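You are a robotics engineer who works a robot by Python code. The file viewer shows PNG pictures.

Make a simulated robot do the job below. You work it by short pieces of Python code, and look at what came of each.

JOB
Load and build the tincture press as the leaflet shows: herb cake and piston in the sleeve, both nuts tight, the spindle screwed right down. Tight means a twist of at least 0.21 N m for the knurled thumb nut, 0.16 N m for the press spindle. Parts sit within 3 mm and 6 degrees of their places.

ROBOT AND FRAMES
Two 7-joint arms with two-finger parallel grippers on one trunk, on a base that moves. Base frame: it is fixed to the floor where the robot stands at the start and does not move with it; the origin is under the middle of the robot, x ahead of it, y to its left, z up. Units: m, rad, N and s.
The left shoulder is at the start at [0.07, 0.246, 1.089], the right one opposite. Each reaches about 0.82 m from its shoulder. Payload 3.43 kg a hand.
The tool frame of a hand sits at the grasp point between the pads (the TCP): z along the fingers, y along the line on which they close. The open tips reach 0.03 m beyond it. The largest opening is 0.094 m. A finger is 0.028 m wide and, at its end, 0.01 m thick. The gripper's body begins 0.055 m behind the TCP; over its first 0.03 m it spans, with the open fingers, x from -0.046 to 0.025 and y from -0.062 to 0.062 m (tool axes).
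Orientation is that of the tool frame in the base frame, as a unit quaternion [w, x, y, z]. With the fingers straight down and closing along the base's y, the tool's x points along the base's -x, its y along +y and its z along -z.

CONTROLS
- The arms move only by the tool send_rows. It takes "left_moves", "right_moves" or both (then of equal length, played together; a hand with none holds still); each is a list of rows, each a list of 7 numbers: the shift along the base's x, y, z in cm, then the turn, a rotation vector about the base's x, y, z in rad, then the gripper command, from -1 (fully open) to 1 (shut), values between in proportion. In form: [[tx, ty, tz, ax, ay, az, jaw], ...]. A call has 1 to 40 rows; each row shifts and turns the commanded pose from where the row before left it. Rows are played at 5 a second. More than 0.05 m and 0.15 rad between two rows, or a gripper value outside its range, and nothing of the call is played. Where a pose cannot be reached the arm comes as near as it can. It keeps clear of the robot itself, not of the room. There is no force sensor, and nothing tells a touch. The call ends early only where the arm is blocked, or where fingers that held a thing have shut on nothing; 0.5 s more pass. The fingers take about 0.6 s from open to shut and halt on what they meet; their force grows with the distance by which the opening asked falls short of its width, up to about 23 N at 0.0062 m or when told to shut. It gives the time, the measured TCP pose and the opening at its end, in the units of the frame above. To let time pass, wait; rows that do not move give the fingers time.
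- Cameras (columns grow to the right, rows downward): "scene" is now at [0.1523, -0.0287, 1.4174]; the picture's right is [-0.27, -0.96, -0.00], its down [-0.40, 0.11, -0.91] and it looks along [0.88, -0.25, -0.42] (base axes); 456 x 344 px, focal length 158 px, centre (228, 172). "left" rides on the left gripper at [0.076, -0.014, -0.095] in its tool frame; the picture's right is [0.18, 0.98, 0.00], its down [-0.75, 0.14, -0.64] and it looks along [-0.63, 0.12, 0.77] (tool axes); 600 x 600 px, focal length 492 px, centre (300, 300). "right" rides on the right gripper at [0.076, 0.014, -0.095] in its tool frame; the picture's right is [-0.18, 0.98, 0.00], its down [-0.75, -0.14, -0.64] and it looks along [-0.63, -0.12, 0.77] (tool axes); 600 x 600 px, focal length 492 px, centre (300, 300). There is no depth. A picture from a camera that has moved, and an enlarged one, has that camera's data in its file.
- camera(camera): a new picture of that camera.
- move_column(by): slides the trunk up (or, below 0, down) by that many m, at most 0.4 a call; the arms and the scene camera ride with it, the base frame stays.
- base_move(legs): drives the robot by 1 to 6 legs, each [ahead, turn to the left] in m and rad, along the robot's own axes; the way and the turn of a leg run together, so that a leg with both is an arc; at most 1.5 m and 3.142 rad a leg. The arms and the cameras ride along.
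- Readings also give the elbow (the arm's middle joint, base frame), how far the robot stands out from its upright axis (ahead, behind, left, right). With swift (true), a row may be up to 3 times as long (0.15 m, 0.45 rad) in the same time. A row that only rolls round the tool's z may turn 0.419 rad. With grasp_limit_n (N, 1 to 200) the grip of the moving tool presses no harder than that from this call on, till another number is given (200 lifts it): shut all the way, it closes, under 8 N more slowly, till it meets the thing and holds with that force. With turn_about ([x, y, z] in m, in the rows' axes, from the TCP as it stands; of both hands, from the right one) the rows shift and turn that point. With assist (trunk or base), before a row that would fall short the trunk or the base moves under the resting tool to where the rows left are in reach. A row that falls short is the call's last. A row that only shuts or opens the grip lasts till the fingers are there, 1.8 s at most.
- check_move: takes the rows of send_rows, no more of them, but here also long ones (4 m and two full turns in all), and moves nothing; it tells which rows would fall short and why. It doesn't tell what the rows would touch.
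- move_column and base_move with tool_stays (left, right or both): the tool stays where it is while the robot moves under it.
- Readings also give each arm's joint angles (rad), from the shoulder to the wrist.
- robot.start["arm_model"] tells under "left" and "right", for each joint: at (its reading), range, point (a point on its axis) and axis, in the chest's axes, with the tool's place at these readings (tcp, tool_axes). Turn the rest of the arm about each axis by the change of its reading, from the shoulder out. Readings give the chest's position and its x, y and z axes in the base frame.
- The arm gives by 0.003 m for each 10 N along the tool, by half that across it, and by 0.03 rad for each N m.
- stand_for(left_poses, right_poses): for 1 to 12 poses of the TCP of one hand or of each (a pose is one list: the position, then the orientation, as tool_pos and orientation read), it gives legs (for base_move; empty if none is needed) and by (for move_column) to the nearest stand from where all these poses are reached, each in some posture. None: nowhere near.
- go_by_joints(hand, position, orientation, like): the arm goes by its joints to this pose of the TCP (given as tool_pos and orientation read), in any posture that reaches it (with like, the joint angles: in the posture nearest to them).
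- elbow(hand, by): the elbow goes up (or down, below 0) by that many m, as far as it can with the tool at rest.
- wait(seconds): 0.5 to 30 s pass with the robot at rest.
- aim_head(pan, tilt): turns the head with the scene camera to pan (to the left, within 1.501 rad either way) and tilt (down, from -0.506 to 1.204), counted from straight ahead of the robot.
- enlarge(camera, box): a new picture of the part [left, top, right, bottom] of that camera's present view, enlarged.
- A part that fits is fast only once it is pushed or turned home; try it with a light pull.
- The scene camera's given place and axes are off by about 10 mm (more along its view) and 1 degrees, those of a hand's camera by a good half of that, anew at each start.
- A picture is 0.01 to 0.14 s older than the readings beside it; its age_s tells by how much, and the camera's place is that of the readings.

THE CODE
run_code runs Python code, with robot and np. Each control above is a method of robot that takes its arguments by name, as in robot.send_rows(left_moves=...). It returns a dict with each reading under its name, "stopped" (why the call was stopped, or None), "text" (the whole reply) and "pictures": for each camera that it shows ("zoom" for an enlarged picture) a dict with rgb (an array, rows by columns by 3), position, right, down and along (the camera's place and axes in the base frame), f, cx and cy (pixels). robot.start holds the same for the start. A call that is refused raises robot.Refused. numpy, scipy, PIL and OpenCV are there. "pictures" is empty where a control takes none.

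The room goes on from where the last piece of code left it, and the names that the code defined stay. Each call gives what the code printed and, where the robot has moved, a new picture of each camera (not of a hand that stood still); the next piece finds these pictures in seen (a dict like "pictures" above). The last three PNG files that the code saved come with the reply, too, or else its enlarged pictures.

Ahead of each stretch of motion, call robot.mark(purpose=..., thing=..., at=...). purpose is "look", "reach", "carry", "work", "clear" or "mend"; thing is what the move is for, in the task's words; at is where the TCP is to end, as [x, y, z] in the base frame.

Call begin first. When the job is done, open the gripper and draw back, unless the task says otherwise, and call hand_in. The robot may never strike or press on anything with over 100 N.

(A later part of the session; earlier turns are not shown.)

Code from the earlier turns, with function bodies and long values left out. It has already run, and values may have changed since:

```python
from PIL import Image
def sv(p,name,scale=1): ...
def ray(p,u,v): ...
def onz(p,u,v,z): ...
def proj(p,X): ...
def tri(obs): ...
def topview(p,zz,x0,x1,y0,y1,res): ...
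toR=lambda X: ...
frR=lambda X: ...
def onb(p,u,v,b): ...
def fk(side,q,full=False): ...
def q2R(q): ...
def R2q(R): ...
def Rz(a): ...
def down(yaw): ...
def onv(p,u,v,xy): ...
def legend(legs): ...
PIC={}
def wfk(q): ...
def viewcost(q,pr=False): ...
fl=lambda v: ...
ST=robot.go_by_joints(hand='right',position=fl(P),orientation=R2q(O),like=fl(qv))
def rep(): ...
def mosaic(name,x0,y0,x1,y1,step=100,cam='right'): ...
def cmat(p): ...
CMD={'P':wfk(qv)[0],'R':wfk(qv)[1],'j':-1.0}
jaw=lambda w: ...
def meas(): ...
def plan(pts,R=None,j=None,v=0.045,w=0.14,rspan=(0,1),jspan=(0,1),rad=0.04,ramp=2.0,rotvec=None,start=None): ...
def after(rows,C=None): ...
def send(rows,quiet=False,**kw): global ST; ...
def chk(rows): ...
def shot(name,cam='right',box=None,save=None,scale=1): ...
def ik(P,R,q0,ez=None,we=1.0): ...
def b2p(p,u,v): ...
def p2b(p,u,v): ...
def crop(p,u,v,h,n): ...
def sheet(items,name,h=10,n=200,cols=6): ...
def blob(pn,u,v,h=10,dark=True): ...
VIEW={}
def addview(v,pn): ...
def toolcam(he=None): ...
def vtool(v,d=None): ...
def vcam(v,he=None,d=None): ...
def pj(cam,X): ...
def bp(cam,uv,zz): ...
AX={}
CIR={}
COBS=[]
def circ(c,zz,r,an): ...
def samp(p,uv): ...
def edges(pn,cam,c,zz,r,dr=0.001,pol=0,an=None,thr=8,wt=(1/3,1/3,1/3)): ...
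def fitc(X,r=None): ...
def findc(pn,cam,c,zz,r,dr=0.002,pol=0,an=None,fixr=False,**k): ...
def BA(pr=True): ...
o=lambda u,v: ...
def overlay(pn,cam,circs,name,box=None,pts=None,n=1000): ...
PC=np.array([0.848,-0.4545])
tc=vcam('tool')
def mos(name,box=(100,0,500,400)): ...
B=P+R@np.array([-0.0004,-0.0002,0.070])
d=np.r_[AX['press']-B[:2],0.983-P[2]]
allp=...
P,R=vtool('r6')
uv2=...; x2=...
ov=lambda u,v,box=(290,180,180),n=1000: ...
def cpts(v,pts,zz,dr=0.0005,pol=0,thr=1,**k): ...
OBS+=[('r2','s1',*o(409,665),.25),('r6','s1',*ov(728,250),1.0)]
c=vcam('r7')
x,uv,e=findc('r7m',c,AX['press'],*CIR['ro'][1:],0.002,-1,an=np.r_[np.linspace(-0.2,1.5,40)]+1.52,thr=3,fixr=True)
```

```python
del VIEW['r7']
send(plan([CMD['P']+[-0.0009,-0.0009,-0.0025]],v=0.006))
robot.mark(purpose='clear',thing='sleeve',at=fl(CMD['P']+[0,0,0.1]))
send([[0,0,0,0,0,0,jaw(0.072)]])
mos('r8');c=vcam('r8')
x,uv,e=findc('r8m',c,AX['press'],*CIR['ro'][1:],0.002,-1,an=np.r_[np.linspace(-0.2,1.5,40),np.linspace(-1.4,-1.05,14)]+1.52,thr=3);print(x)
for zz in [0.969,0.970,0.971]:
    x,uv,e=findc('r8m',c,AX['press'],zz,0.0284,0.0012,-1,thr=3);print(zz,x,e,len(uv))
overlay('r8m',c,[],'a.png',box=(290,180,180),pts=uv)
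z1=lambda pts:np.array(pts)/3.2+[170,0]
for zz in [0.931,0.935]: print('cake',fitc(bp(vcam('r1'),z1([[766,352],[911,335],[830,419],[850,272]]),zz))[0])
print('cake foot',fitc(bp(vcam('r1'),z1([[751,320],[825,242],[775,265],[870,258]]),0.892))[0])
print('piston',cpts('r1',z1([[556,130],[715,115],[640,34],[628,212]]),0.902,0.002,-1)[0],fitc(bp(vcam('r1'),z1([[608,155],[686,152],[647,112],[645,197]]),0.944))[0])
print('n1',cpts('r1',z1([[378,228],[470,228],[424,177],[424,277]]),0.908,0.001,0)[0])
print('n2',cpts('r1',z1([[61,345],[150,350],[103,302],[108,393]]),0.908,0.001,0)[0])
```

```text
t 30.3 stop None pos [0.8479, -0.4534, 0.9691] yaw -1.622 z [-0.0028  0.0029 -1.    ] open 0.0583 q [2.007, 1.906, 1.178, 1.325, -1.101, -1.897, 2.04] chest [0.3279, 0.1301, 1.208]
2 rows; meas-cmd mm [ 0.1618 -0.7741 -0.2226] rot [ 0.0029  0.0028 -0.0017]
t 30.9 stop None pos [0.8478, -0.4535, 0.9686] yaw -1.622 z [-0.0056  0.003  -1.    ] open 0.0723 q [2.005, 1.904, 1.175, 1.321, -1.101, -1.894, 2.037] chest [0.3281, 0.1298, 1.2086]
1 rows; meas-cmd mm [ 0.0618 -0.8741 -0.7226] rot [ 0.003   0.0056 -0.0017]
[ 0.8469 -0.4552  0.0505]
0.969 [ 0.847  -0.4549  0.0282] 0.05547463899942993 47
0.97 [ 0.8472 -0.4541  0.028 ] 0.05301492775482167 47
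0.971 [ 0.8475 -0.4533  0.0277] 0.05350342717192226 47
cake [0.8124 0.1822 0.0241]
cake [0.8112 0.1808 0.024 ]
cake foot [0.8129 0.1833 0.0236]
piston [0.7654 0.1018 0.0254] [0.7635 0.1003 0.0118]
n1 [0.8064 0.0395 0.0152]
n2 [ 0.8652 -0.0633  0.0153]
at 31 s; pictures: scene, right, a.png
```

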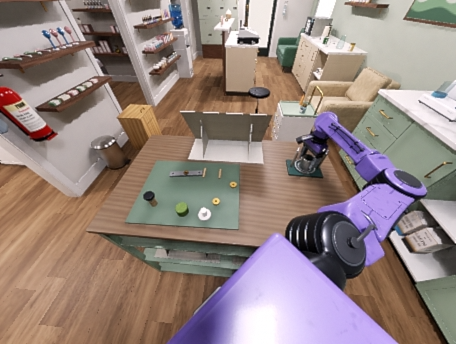

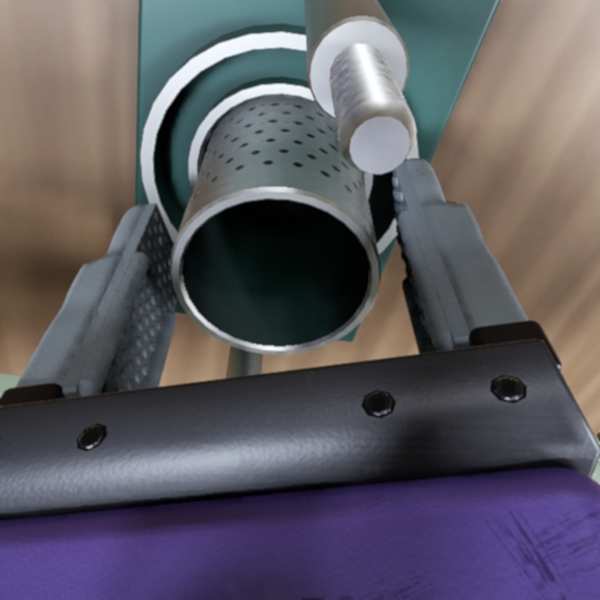

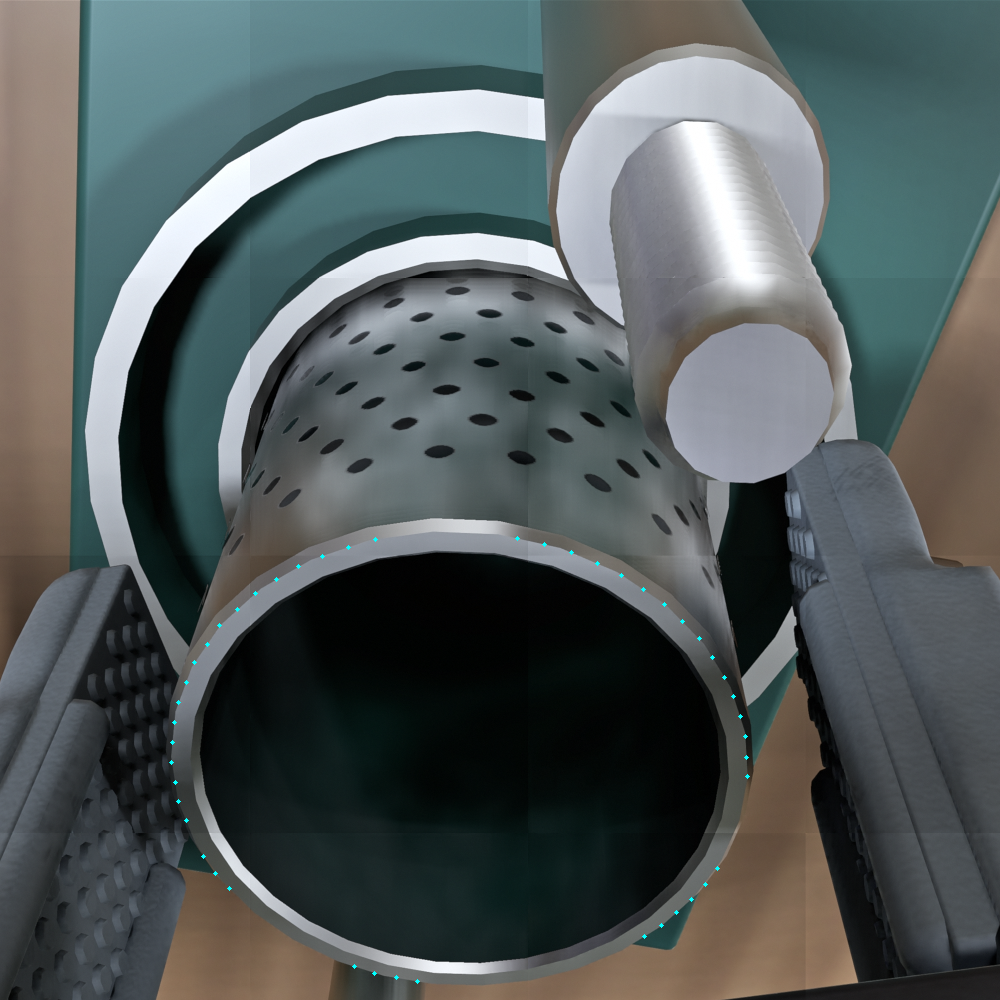

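```python
AX['sleeve1']=np.array([0.8472,-0.4548]);CIR['rim1']=('sleeve1',0.9685,0.0284);COBS.append(('r8','rim1',uv))
x,uv,e=findc('r8m',c,AX['press'],*CIR['ro'][1:],0.002,-1,an=np.r_[np.linspace(-0.2,1.5,40),np.linspace(-2.3,-2.0,10),np.linspace(2.1,2.5,10)]+1.52,thr=3);print(x,e);COBS.append(('r8','ro',uv))
robot.mark(purpose='reach',thing='herb cake',at=[0.813,0.183,0.946])
rows=plan([CMD['P']+[0,0,0.135],frR([0.80,0.2,1.10]),[0.813,0.183,1.07],[0.813,0.183,1.0]],down(-0.45),j=jaw(0.066),rspan=(0.15,0.92),jspan=(0.3,0.4),rad=[0.04,0.15,0.05])
if 'every row' in chk(rows): send(rows)
mos('r9',(0,0,600,400));c=vcam('r9')
overlay('r9m',c,[([0.813,0.183],0.929,0.024),([0.813,0.183],0.892,0.024)],'a.png',box=(290,180,180))
```

```text
[ 0.8464 -0.4545  0.0497] 0.06912172992113634
every row is in reach
t 36.7 stop None pos [0.8119, 0.1818, 0.9989] yaw -0.452 z [ 0.0004  0.0019 -1.    ] open 0.0661 q [1.609, 0.721, 1.475, 1.871, -1.0, -1.803, 2.524] chest [0.328, 0.13, 1.2091]
25 rows; meas-cmd mm [-1.1 -1.2 -1.1] rot [ 0.0019 -0.0004 -0.0016]
at 37 s; pictures: scene, right, a.png
```

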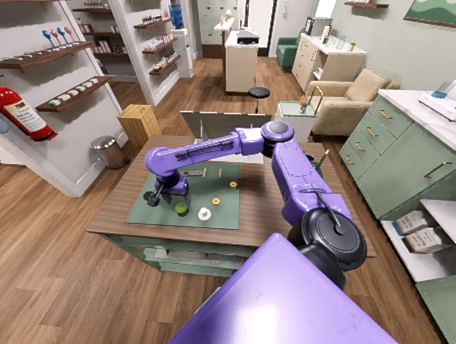

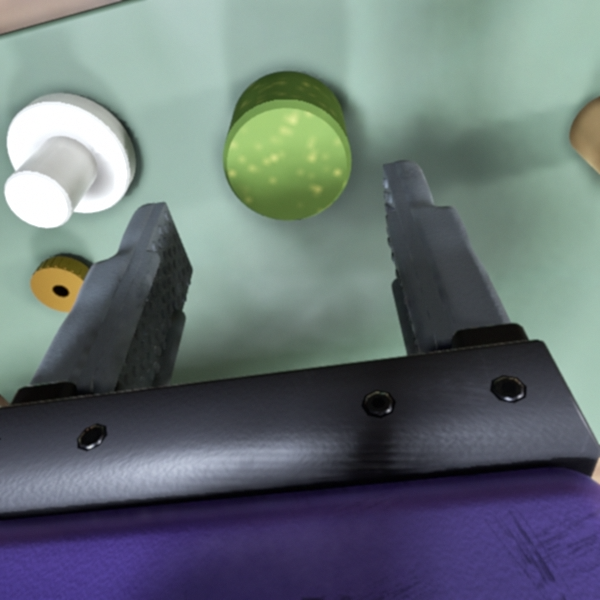

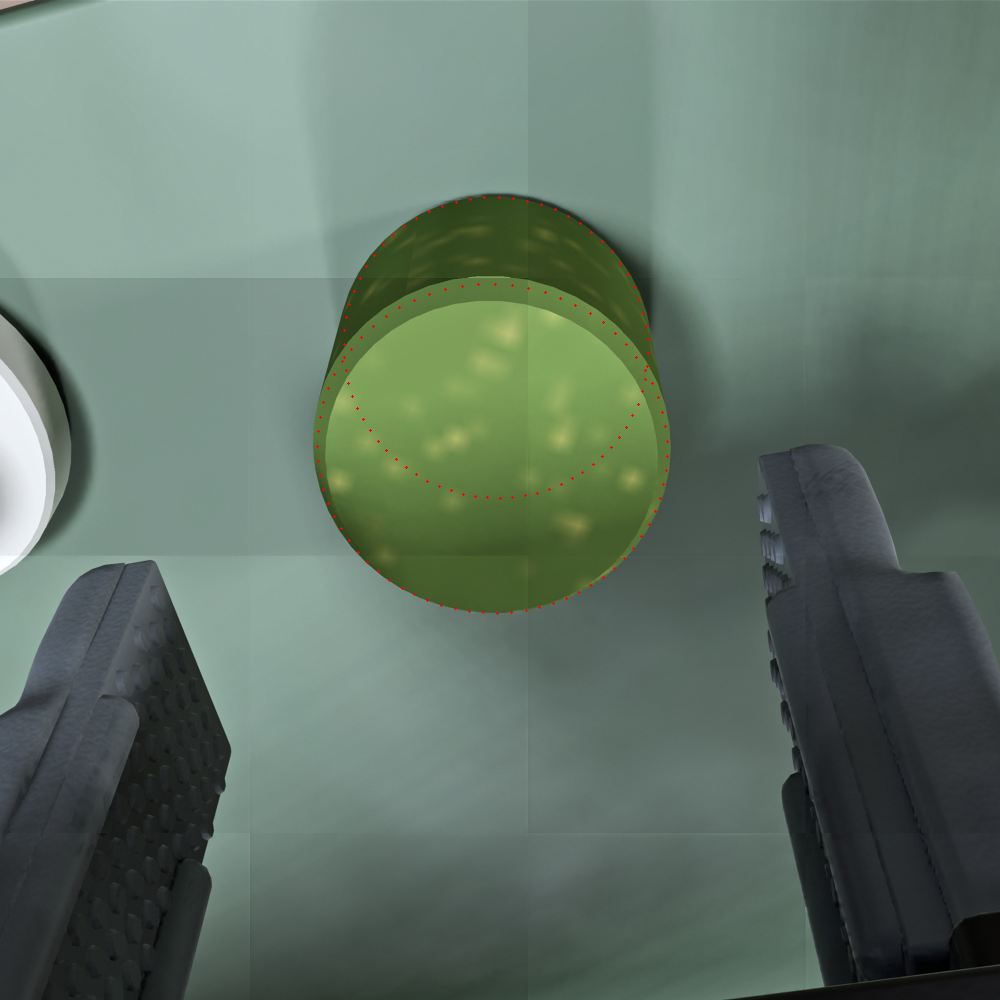

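```python
x,uv,e=cpts('r9',[ov(326,455),ov(658,455),ov(490,301),ov(495,612)],0.931,0.0005,0,thr=0.5);print(x,e,len(uv));allp=list(uv)
AX['cake0']=x[:2];CIR['caketop']=('cake0',0.931,x[2]);COBS.append(('r9','caketop',uv))
x,uv,e=findc('r9m',c,x[:2],0.891,0.0243,0.001,1,an=np.linspace(-1.2,1.2,40)+2.85,thr=1);print(x,e);allp+=list(uv)
CIR['cakefoot']=('cake0',0.891,x[2]);COBS.append(('r9','cakefoot',uv))
x,uv,e=findc('r1z',vcam('r1'),x[:2],0.891,0.0243,0.002,1,an=np.linspace(-1.3,1.3,40)+4.0,thr=1);print(x,e);COBS.append(('r1','cakefoot',uv))
OBS+=[('r9','n1',*blob('r9m',61,290,14),0.5),('r1','n1',*blob('r1z',302.5,71.5,7),0.3)]
x,uv,e=cpts('r9',[(5,193),(71,205),(30,172),(48,227)],0.94,0.001,0,thr=0.5);print('pist',x,e);allp+=list(uv)
BA()
overlay('r9m',vcam('r9'),[],'a.png',box=(180,190,180),pts=allp)
Image.fromarray(crop(PIC['r9m'],120,200,120,1200)[:,:800]).save('b.png')
```

```text
[0.813  0.1829 0.0226] 0.06415689628824033 65
[0.8146 0.1824 0.0258] 0.0834211212367821
[0.8141 0.1842 0.0246] 0.10868722944696516
pist [0.7644 0.1027 0.0119] 0.0739353845643654
cost 49.546970739260814 HE [  4.514    6.7314 -10.4     -0.438  -11.0067  -4.5868  -0.448 ] 
 sd [0.5956 0.2565 0.9918 1.0451 1.0314 1.2945 1.768 ] FG [ 0.0138  0.0473  0.0296 -0.0001]
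lf [-0.21  0.09  0.    0.13  0.27 -0.2 ]
r2 [ 0.17  0.06  0.09 -0.09  0.19 -0.23]
r3 [ 0.25  0.12  0.45 -0.07 -0.37  0.05]
r4 [-0.54 -0.14 -0.41  0.47 -0.4   0.23]
r5 [-0.87 -0.75 -0.79 -0.74  0.69  0.01]
r6 [ 0.17  0.05  0.19  0.17 -0.04 -0.03]
r8 [ 0.67  0.36  0.3  -0.22 -0.67  0.  ]
r9 [ 0.29 -0.05  0.04 -0.86  0.64 -0.09]
c1 [1.0255 0.214  0.9048] [0.62 0.46 0.99]
c2 [1.0518 0.2059 0.905 ] [0.64 0.47 0.97]
h1 [1.0341 0.1948 0.9051] [0.58 0.45 0.97]
h2 [0.9957 0.0689 0.9051] [0.45 0.43 0.88]
lnl [1.1325 0.1036 0.8873] [0.63 0.52 0.95]
lnr [ 0.9575 -0.2776  0.8872] [0.42 0.69 2.14]
ltr [ 0.9964 -0.2954  1.1487] [0.34 0.41 1.11]
ltr2 [ 0.994  -0.2944  1.1471] [0.34 0.41 1.12]
mfl [1.1746 0.2692 0.893 ] [1.3  1.95 2.3 ]
mfr [ 0.9921 -0.1507  0.8925] [0.71 0.76 1.84]
n1 [0.8065 0.0396 0.9074] [0.51 0.51 1.11]
s1 [ 0.8769 -0.3949  1.0276] [0.37 0.62 1.27]
sleeve0 [0.9568 0.2086] [0.47 0.39]
press [ 0.847  -0.4547] [0.37 0.63]
sleeve1 [ 0.8605 -0.4152] [ 36930.39 113515.68]
cake0 [0.8127 0.1833] [0.52 0.39]
rim0 [0.962  0.0283] [0.88 0.09]
ri [0.9066 0.0341] [1.22 0.11]
ro [0.9106 0.0501] [1.19 0.16]
roi [0.9106 0.046 ] [1.21 0.14]
rim1 [1.0207 0.0145] [148654.51  39741.52]
caketop [0.9324 0.0224] [1.13 0.12]
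cakefoot [0.8951 0.0247] [1.3  0.17]
at 37 s; pictures: a.png, b.png
```

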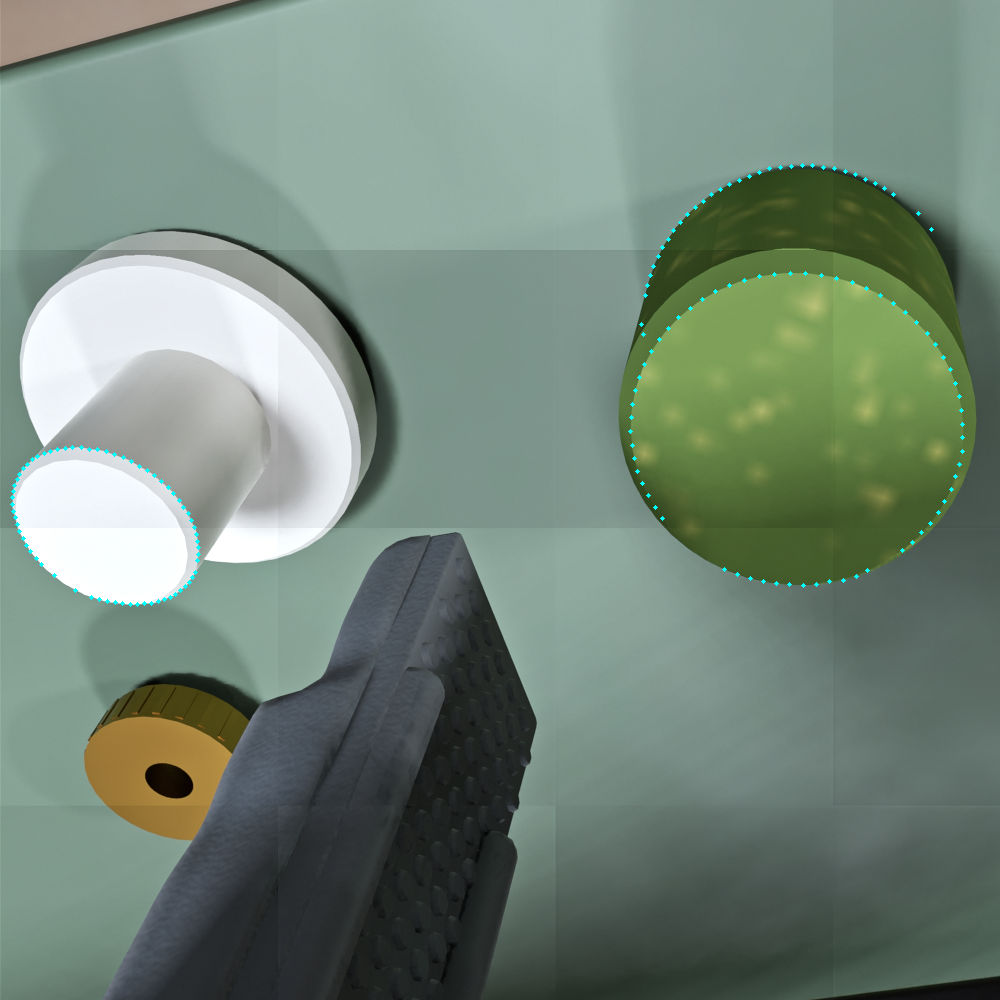

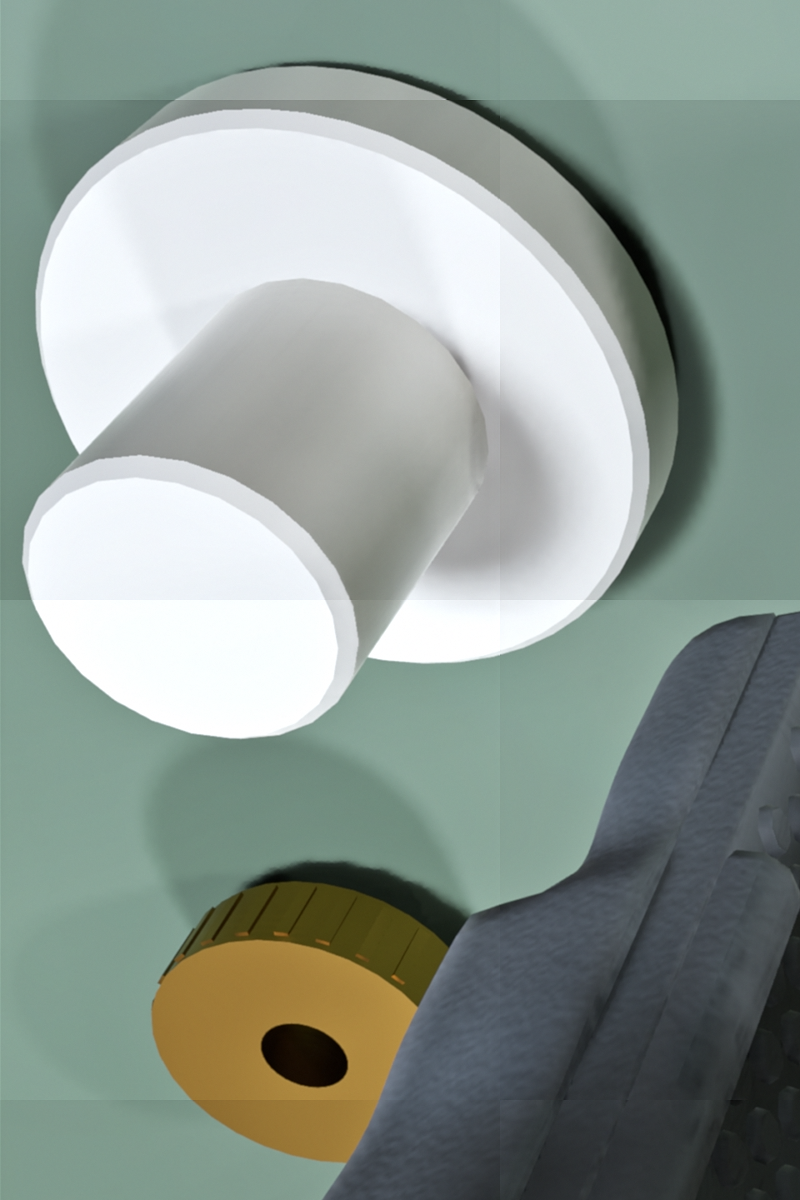

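```python
COBS[:]=[o for o in COBS if o[1]!='rim1'];del CIR['rim1'];del AX['sleeve1']
P,R=vtool('r9');G=np.r_[AX['cake0'],0.9465]
send(plan([CMD['P']+(G-P)*[0.7,0.7,1]],v=0.025)+[[0,0,0,0,0,0,CMD['j']],[0,0,0,0,0,0,1.0]],grasp_limit_n=9)
GC=meas()
if 0.044<ST['right_opening']<0.053:
    SC=np.array([0.8476,-0.4543])
    robot.mark(purpose='carry',thing='herb cake',at=[0.8472,-0.4548,1.001])
    rows=plan([CMD['P']+[0,0,0.10],frR([0.82,0.12,1.12]),np.r_[SC,1.115],np.r_[SC,1.045]],down(-1.62),rspan=(0.08,0.85),rad=[0.05,0.15,0.035])
    if 'every row' in chk(rows): send(rows)
    mos('r10');c=vcam('r10')
    overlay('r10m',c,[(AX['press'],0.9685,0.0283)],'a.png',box=(290,180,180))
```

```text
t 40.6 stop None pos [0.8129, 0.1837, 0.9481] yaw -0.452 z [-0.0011  0.0043 -1.    ] open 0.0479 q [1.503, 0.702, 1.449, 1.838, -1.143, -1.707, 2.478] chest [0.3277, 0.1302, 1.2088]
7 rows; meas-cmd mm [-0.4775 -0.3695  0.543 ] rot [ 0.0043  0.0011 -0.0016]
every row is in reach
t 45.9 stop None pos [0.8496, -0.4551, 1.0426] yaw -1.619 z [-0.0014 -0.0014 -1.    ] open 0.0479 q [1.791, 1.871, 1.506, 1.323, -0.958, -2.093, 2.142] chest [0.3272, 0.1297, 1.2109]
24 rows; meas-cmd mm [ 2.  -0.8 -2.4] rot [-0.0014  0.0014  0.0011]
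at 46 s; pictures: scene, right, a.png
```

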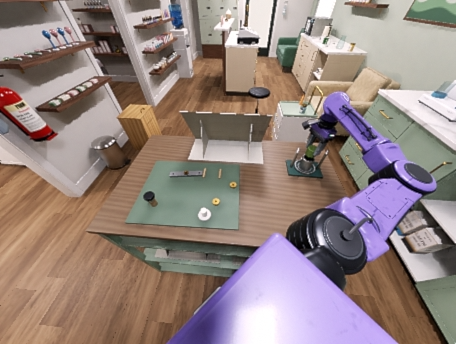

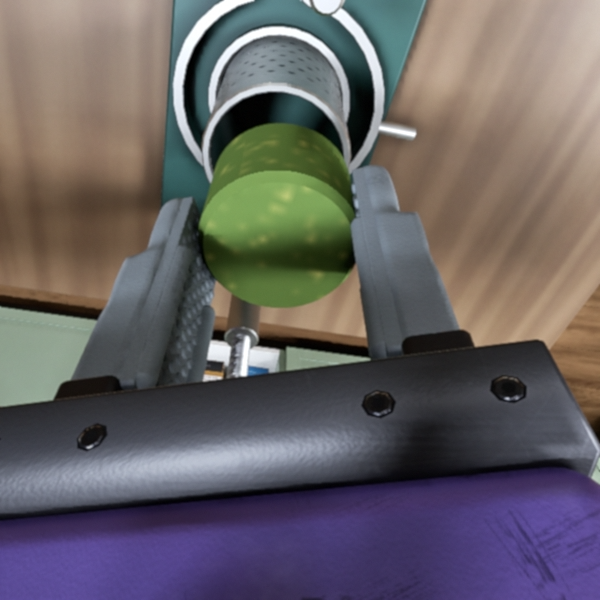

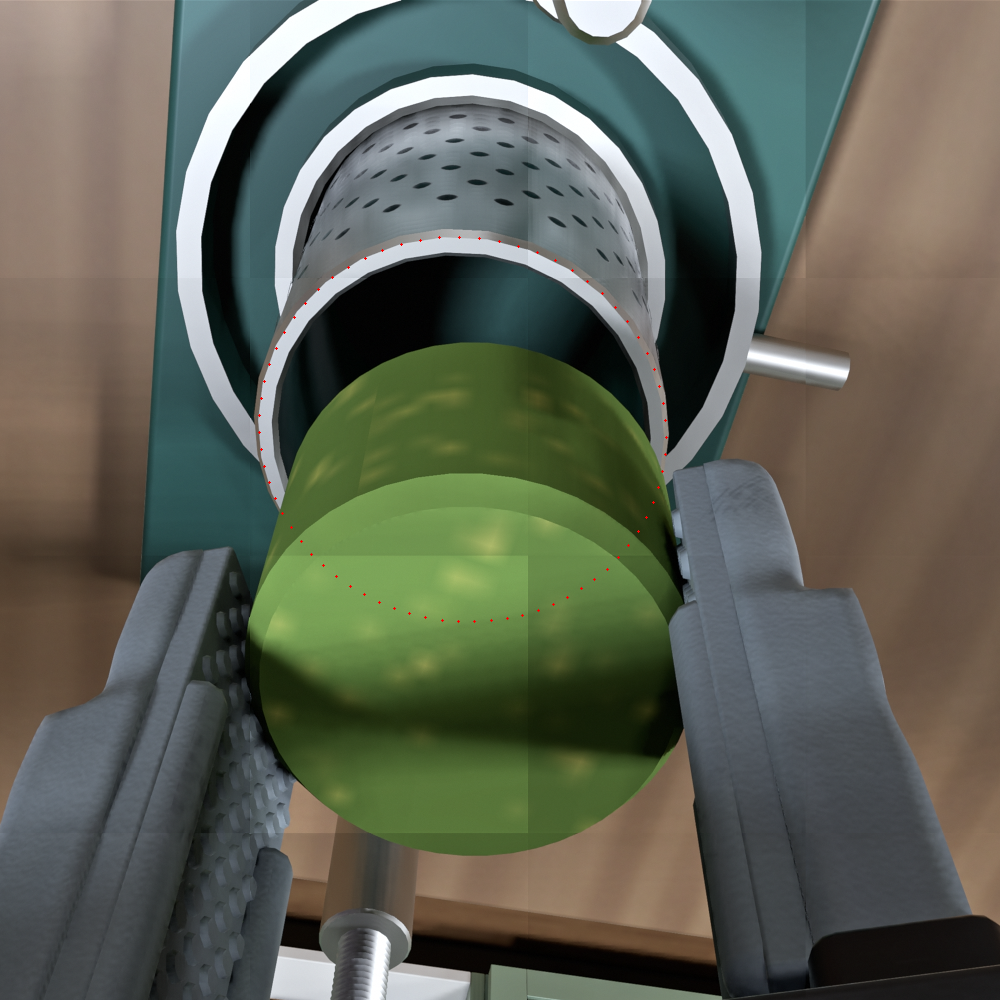

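```python
tc=vcam('tool')
x,uv,e=findc('r10m',tc,[0,0],0.0157,0.0224,0.0012,0,thr=0.5);print('top in tool',x,len(uv),e)
xb,uv2,e=findc('r10m',tc,[0,0],0.054,0.0244,0.0012,0,an=np.linspace(-1.1,1.1,40),fixr=True,thr=1);print('bottom in tool',xb,len(uv2),e)
xs,uv3,e=findc('r10m',c,AX['press'],0.9685,0.0283,0.001,-1,an=np.linspace(-1.8,1.6,50)+1.52,thr=2);print('rim',xs,len(uv3),e)
P,R=vtool('r10');B=P+R@np.r_[xb[:2],0.054];print(B)
d=np.r_[(xs[:2]-B[:2])*0.7,0.9725-(P[2]-0.056)];print(d)
send(plan([CMD['P']+d],v=0.015))
mos('r11');c=vcam('r11')
xs,uv3,e=findc('r11m',c,AX['press'],0.9685,0.0283,0.001,-1,an=np.linspace(-1.3,1.2,50)+1.52,thr=2);print('rim',xs,len(uv3),e)
xs,uv3,e=findc('r11m',c,AX['press'],0.9685,0.0283,0.001,-1,an=np.linspace(-1.3,1.2,50)+1.52,thr=2,fixr=True);print('rim',xs,len(uv3),e)
P,R=vtool('r11');B=P+R@np.r_[xb[:2],0.054];print(B)
overlay('r11m',c,[(B,0.9685,0.0244)],'a.png',box=(290,180,180),pts=list(uv)+list(uv2)+list(uv3))
```

```text
top in tool [-0.0002 -0.0004  0.0223] 64 0.22382650224777983
bottom in tool [-0.001   0.0005  0.0244] 33 0.24515530151060072
rim [ 0.8468 -0.4547  0.0282] 40 0.04637829300972484
[ 0.85   -0.4561  0.9886]
[-0.0023  0.001  -0.0141]
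t 46.8 stop None pos [0.8469, -0.4538, 1.0293] yaw -1.619 z [-0.0014 -0.0014 -1.    ] open 0.0479 q [1.789, 1.892, 1.475, 1.347, -0.977, -2.044, 2.121] chest [0.3272, 0.1298, 1.2109]
3 rows; meas-cmd mm [ 1.5672 -0.5236 -1.6   ] rot [-0.0014  0.0014  0.0011]
rim [ 0.8483 -0.4543  0.0282] 42 0.04681874255403977
rim [ 0.8482 -0.4544  0.0283] 50 0.0648656846835894
[ 0.8474 -0.4548  0.9753]
at 47 s; pictures: scene, right, a.png
```

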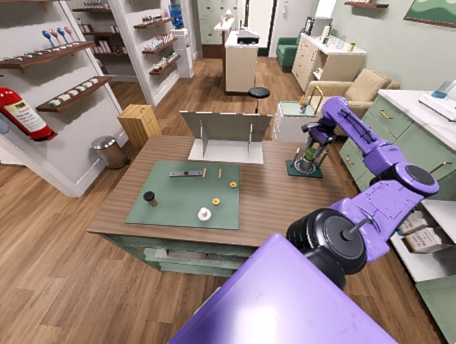

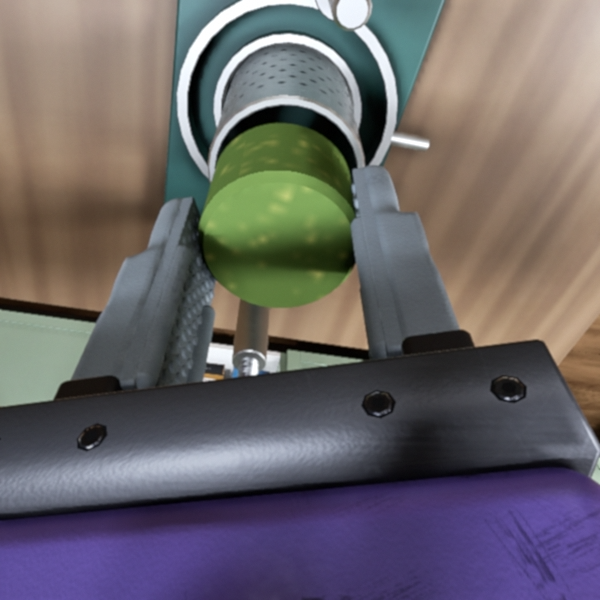

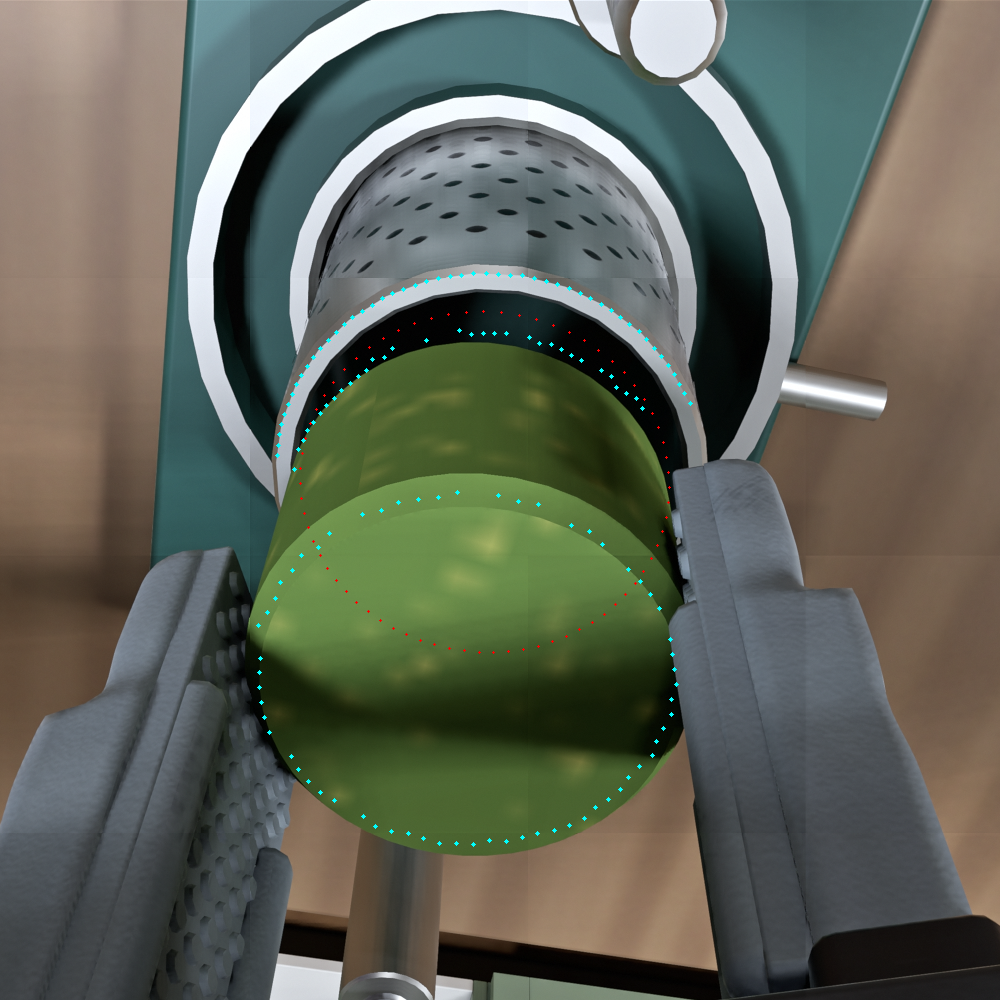

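```python
def tpts(pn,pts,zz,dr=0.0005,pol=0,thr=0.5,r=None,**k):
    tc=vcam('tool');x,_=fitc(bp(tc,pts,zz),r);return findc(pn,tc,x[:2],zz,r or x[2],dr,pol,thr=thr,fixr=r is not None,**k)
for zz in [0.013,0.0145,0.016]:
    x,uv,e=tpts('r11m',[ov(261,670),ov(465,507),ov(475,855),ov(660,610),ov(330,548)],zz,thr=0.2);print(zz,x,e)
for zz in [0.050,0.052,0.054]:
    xb,uv2,e=tpts('r11m',[ov(475,342),ov(340,400),ov(620,395),ov(400,358),ov(560,358)],zz,an=np.linspace(-1,1.1,40));print(zz,xb,e)
overlay('r11m',c,[],'a.png',box=(290,180,180),pts=list(uv)+list(uv2)+list(uv3))
```

```text
0.013 [0.     0.0002 0.0222] 0.05328929267178555
0.0145 [-0.001  -0.0001  0.0225] 0.05354784271854788
0.016 [-0.002  -0.0003  0.0227] 0.05449249753904257
0.05 [-0.0003  0.      0.0242] 0.016550952356873337
0.052 [-0.0013 -0.0002  0.0245] 0.017178543851923488
0.054 [-0.0024 -0.0005  0.0249] 0.018572267647420218
at 47 s; pictures: a.png
```

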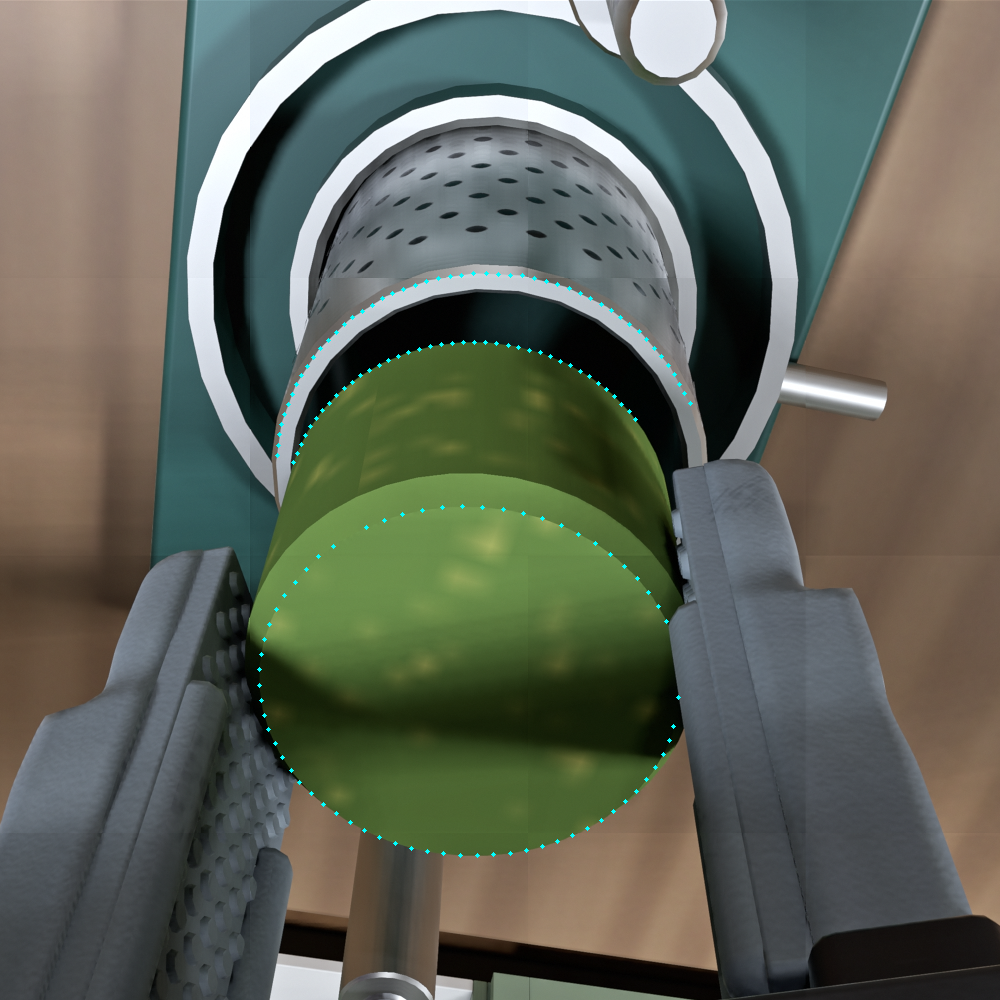

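```python
P,R=vtool('r11');B=P+R@np.array([-0.0008,-0.0001,0.052]);d=xs[:2]-B[:2];print(d)
send(plan([CMD['P']+np.r_[d*0.85,-0.004],CMD['P']+np.r_[d*0.85,1.001-P[2]]],v=0.008,rad=0.002))
mos('r12');c=vcam('r12')
xs2,uv3,e=findc('r12m',c,AX['press'],0.9685,0.0283,0.001,-1,an=np.linspace(-0.3,1.2,50)+1.52,thr=2,fixr=True);print('rim',xs2,len(uv3),e)
overlay('r12m',c,[],'a.png',box=(290,180,180),pts=list(uv)+list(uv2)+list(uv3))
```

```text
[0.0015 0.0002]
t 48.4 stop None pos [0.8465, -0.4532, 1.0003] yaw -1.616 z [-0.0014 -0.0014 -1.    ] open 0.0479 q [1.785, 1.894, 1.391, 1.346, -1.021, -1.922, 2.058] chest [0.3271, 0.1298, 1.2109]
6 rows; meas-cmd mm [-0.0957 -0.0989 -2.3   ] rot [-0.0014  0.0014  0.0039]
Traceback (most recent call last):
  File "code34", line 4, in <module>
    xs2,uv3,e=findc('r12m',c,AX['press'],0.9685,0.0283,0.001,-1,an=np.linspace(-0.3,1.2,50)+1.52,thr=2,fixr=True);print('rim',xs2,len(uv3),e)
              ~~~~~^^^^^^^^^^^^^^^^^^^^^^^^^^^^^^^^^^^^^^^^^^^^^^^^^^^^^^^^^^^^^^^^^^^^^^^^^^^^^^^^^^^^^^^^^^^^^^
  File "code20", line 55, in findc
    uv=edges(pn,cam,c,zz,r,d,pol,an,**k);x,res=fitc(bp(cam,uv,zz),r if fixr else None);c=x[:2];r=r if fixr else x[2]
                                                    ~~^^^^^^^^^^^
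  File "code20", line 22, in bp
    uv=np.atleast_2d(uv);d=np.c_[(uv-300)/cam[2],np.ones(len(uv))]@cam[1].T
                           ~~~~~~~~~~~~~~~~~~~~~~~~~~~~~~~~~~~~~~~^~~~~~~~~
ValueError: matmul: Input operand 1 has a mismatch in its core dimension 0, with gufunc signature (n?,k),(k,m?)->(n?,m?) (size 3 is different from 1)
at 48 s; pictures: scene, right, 305_zoom.png, 306_zoom.png, 307_zoom.png
```

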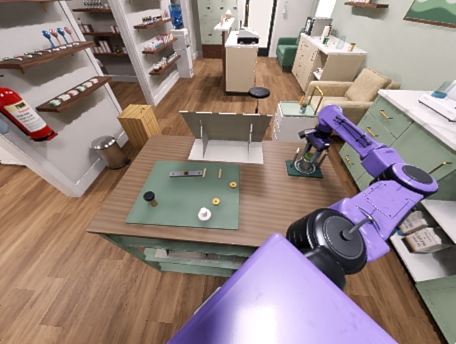

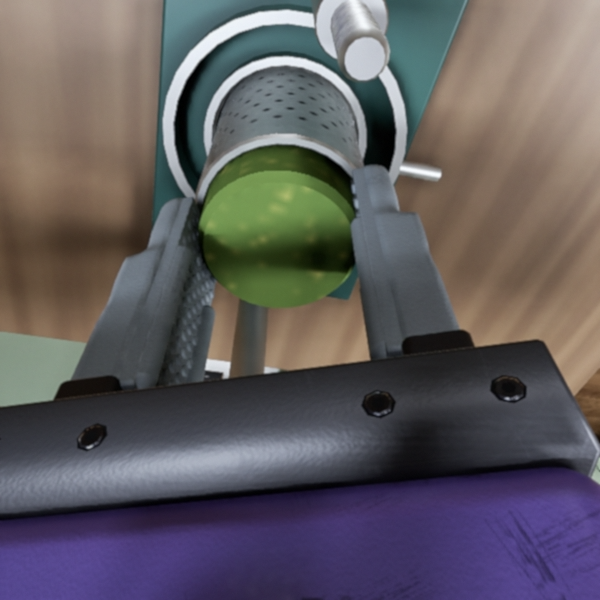

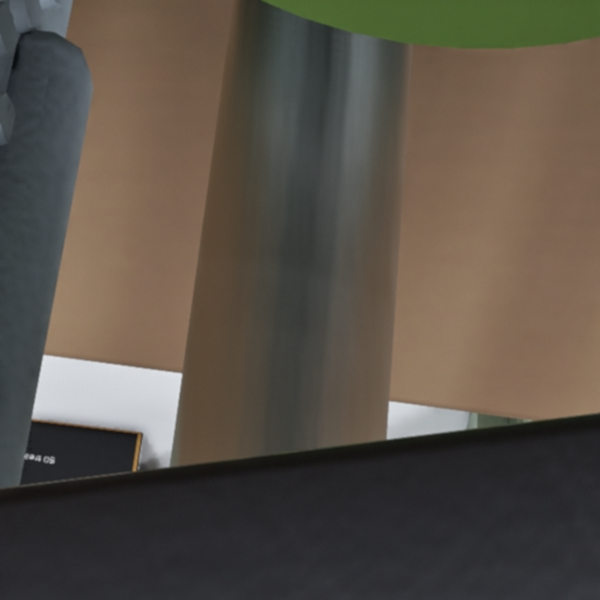

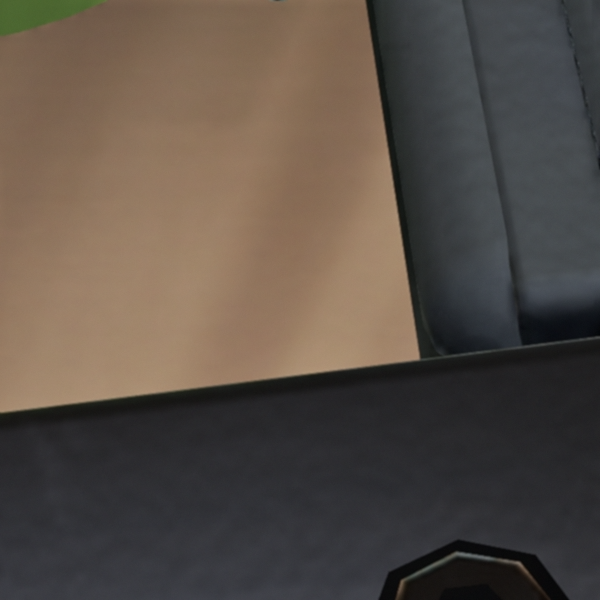

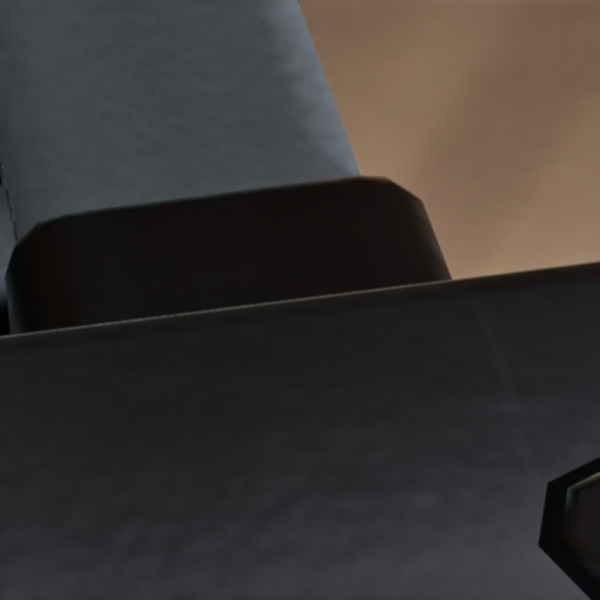

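```python
robot.mark(purpose='clear',thing='herb cake',at=fl(CMD['P']+[0,0,0.09]))
send([[0,0,0,0,0,0,jaw(0.058)]])
mos('r13');c=vcam('r13')
overlay('r13m',c,[(AX['press'],0.9385,0.0224)],'a.png',box=(290,180,180))
shot('s13',cam='scene',box=[268,125,344,182],save='b.png',scale=2)
```

```text
t 48.9 stop None pos [0.846, -0.4541, 1.0018] yaw -1.619 z [-0.0014 -0.0014 -1.    ] open 0.0581 q [1.785, 1.892, 1.393, 1.342, -1.021, -1.925, 2.058] chest [0.3271, 0.1299, 1.2109]
1 rows; meas-cmd mm [-0.5957 -0.9989 -0.8   ] rot [-0.0014  0.0014  0.0011]
at 49 s; pictures: scene, right, a.png, b.png
```

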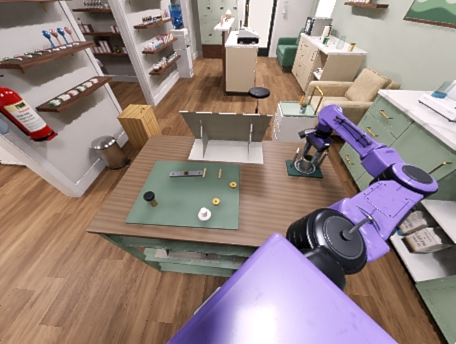

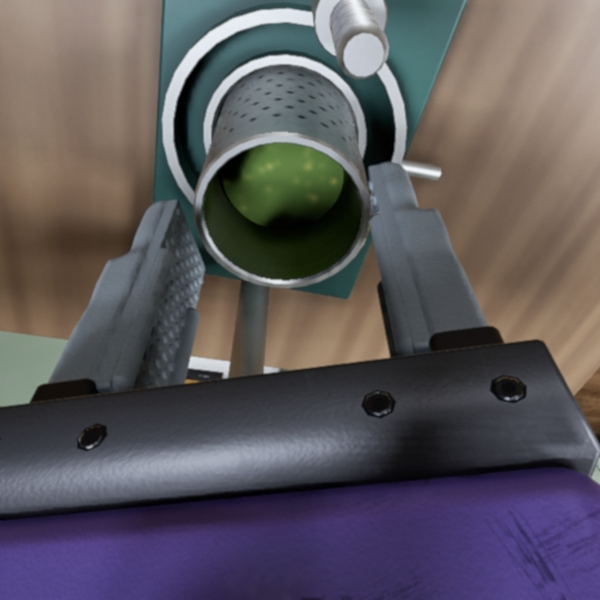

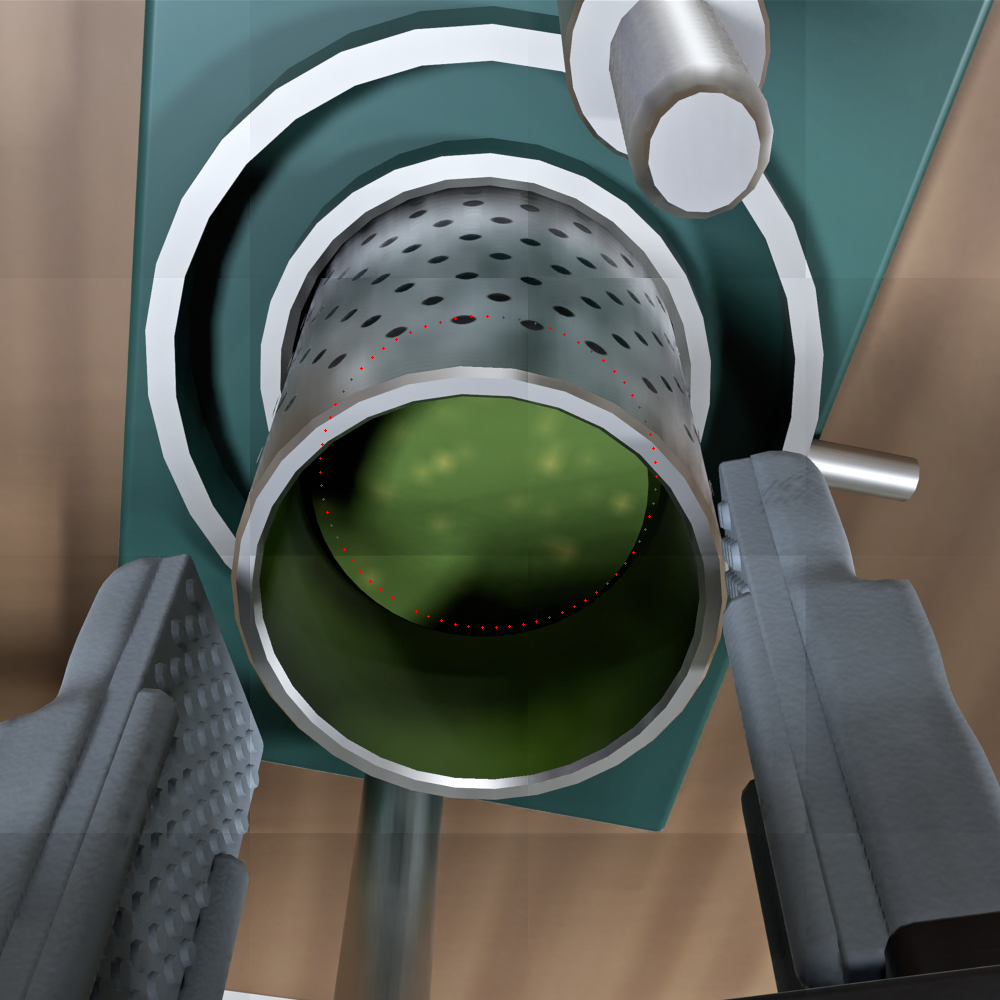

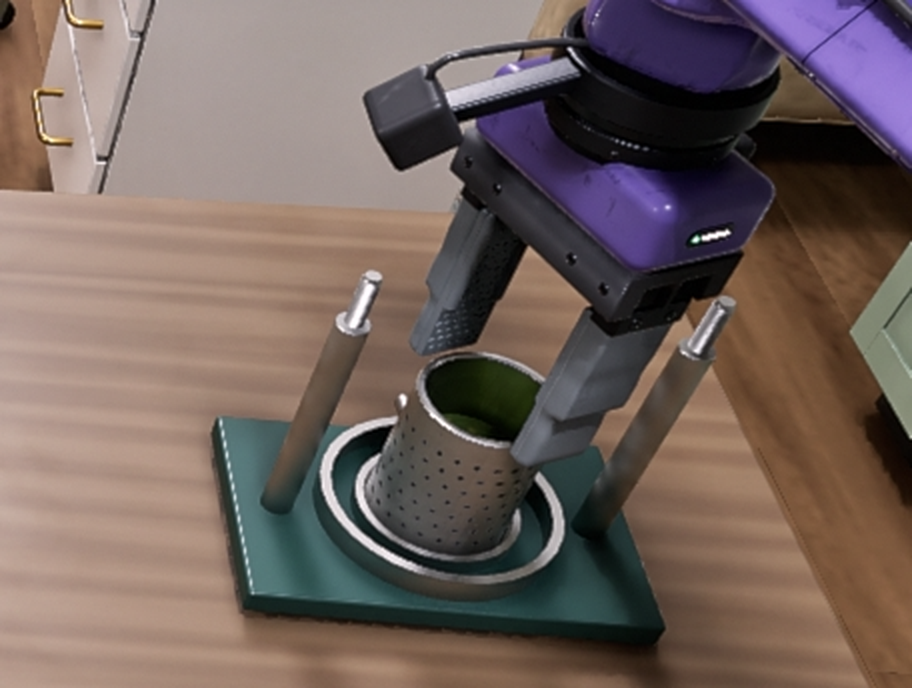

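```python
robot.mark(purpose='reach',thing='piston',at=[0.765,0.102,0.955])
rows=plan([CMD['P']+[0,0,0.10],frR([0.78,0.17,1.09]),[0.765,0.102,1.06],[0.765,0.102,0.995]],down(-0.35),j=jaw(0.042),rspan=(0.12,0.95),jspan=(0.3,0.5),rad=[0.035,0.15,0.05])
if 'every row' in chk(rows): send(rows)
mos('r14',(0,0,600,400));c=vcam('r14')
overlay('r14m',c,[([0.765,0.102],0.941,0.012),([0.765,0.102],0.902,0.025)],'a.png',box=(290,180,180))
```

```text
every row is in reach
t 53.9 stop None pos [0.7637, 0.1029, 0.9957] yaw -0.352 z [ 0.002  -0.0003 -1.    ] open 0.042 q [1.546, 1.026, 1.524, 2.215, -1.04, -1.847, 2.485] chest [0.3284, 0.1298, 1.2073]
22 rows; meas-cmd mm [-1.3  0.9  0.7] rot [-0.0003 -0.002  -0.0017]
at 54 s; pictures: scene, right, a.png
```

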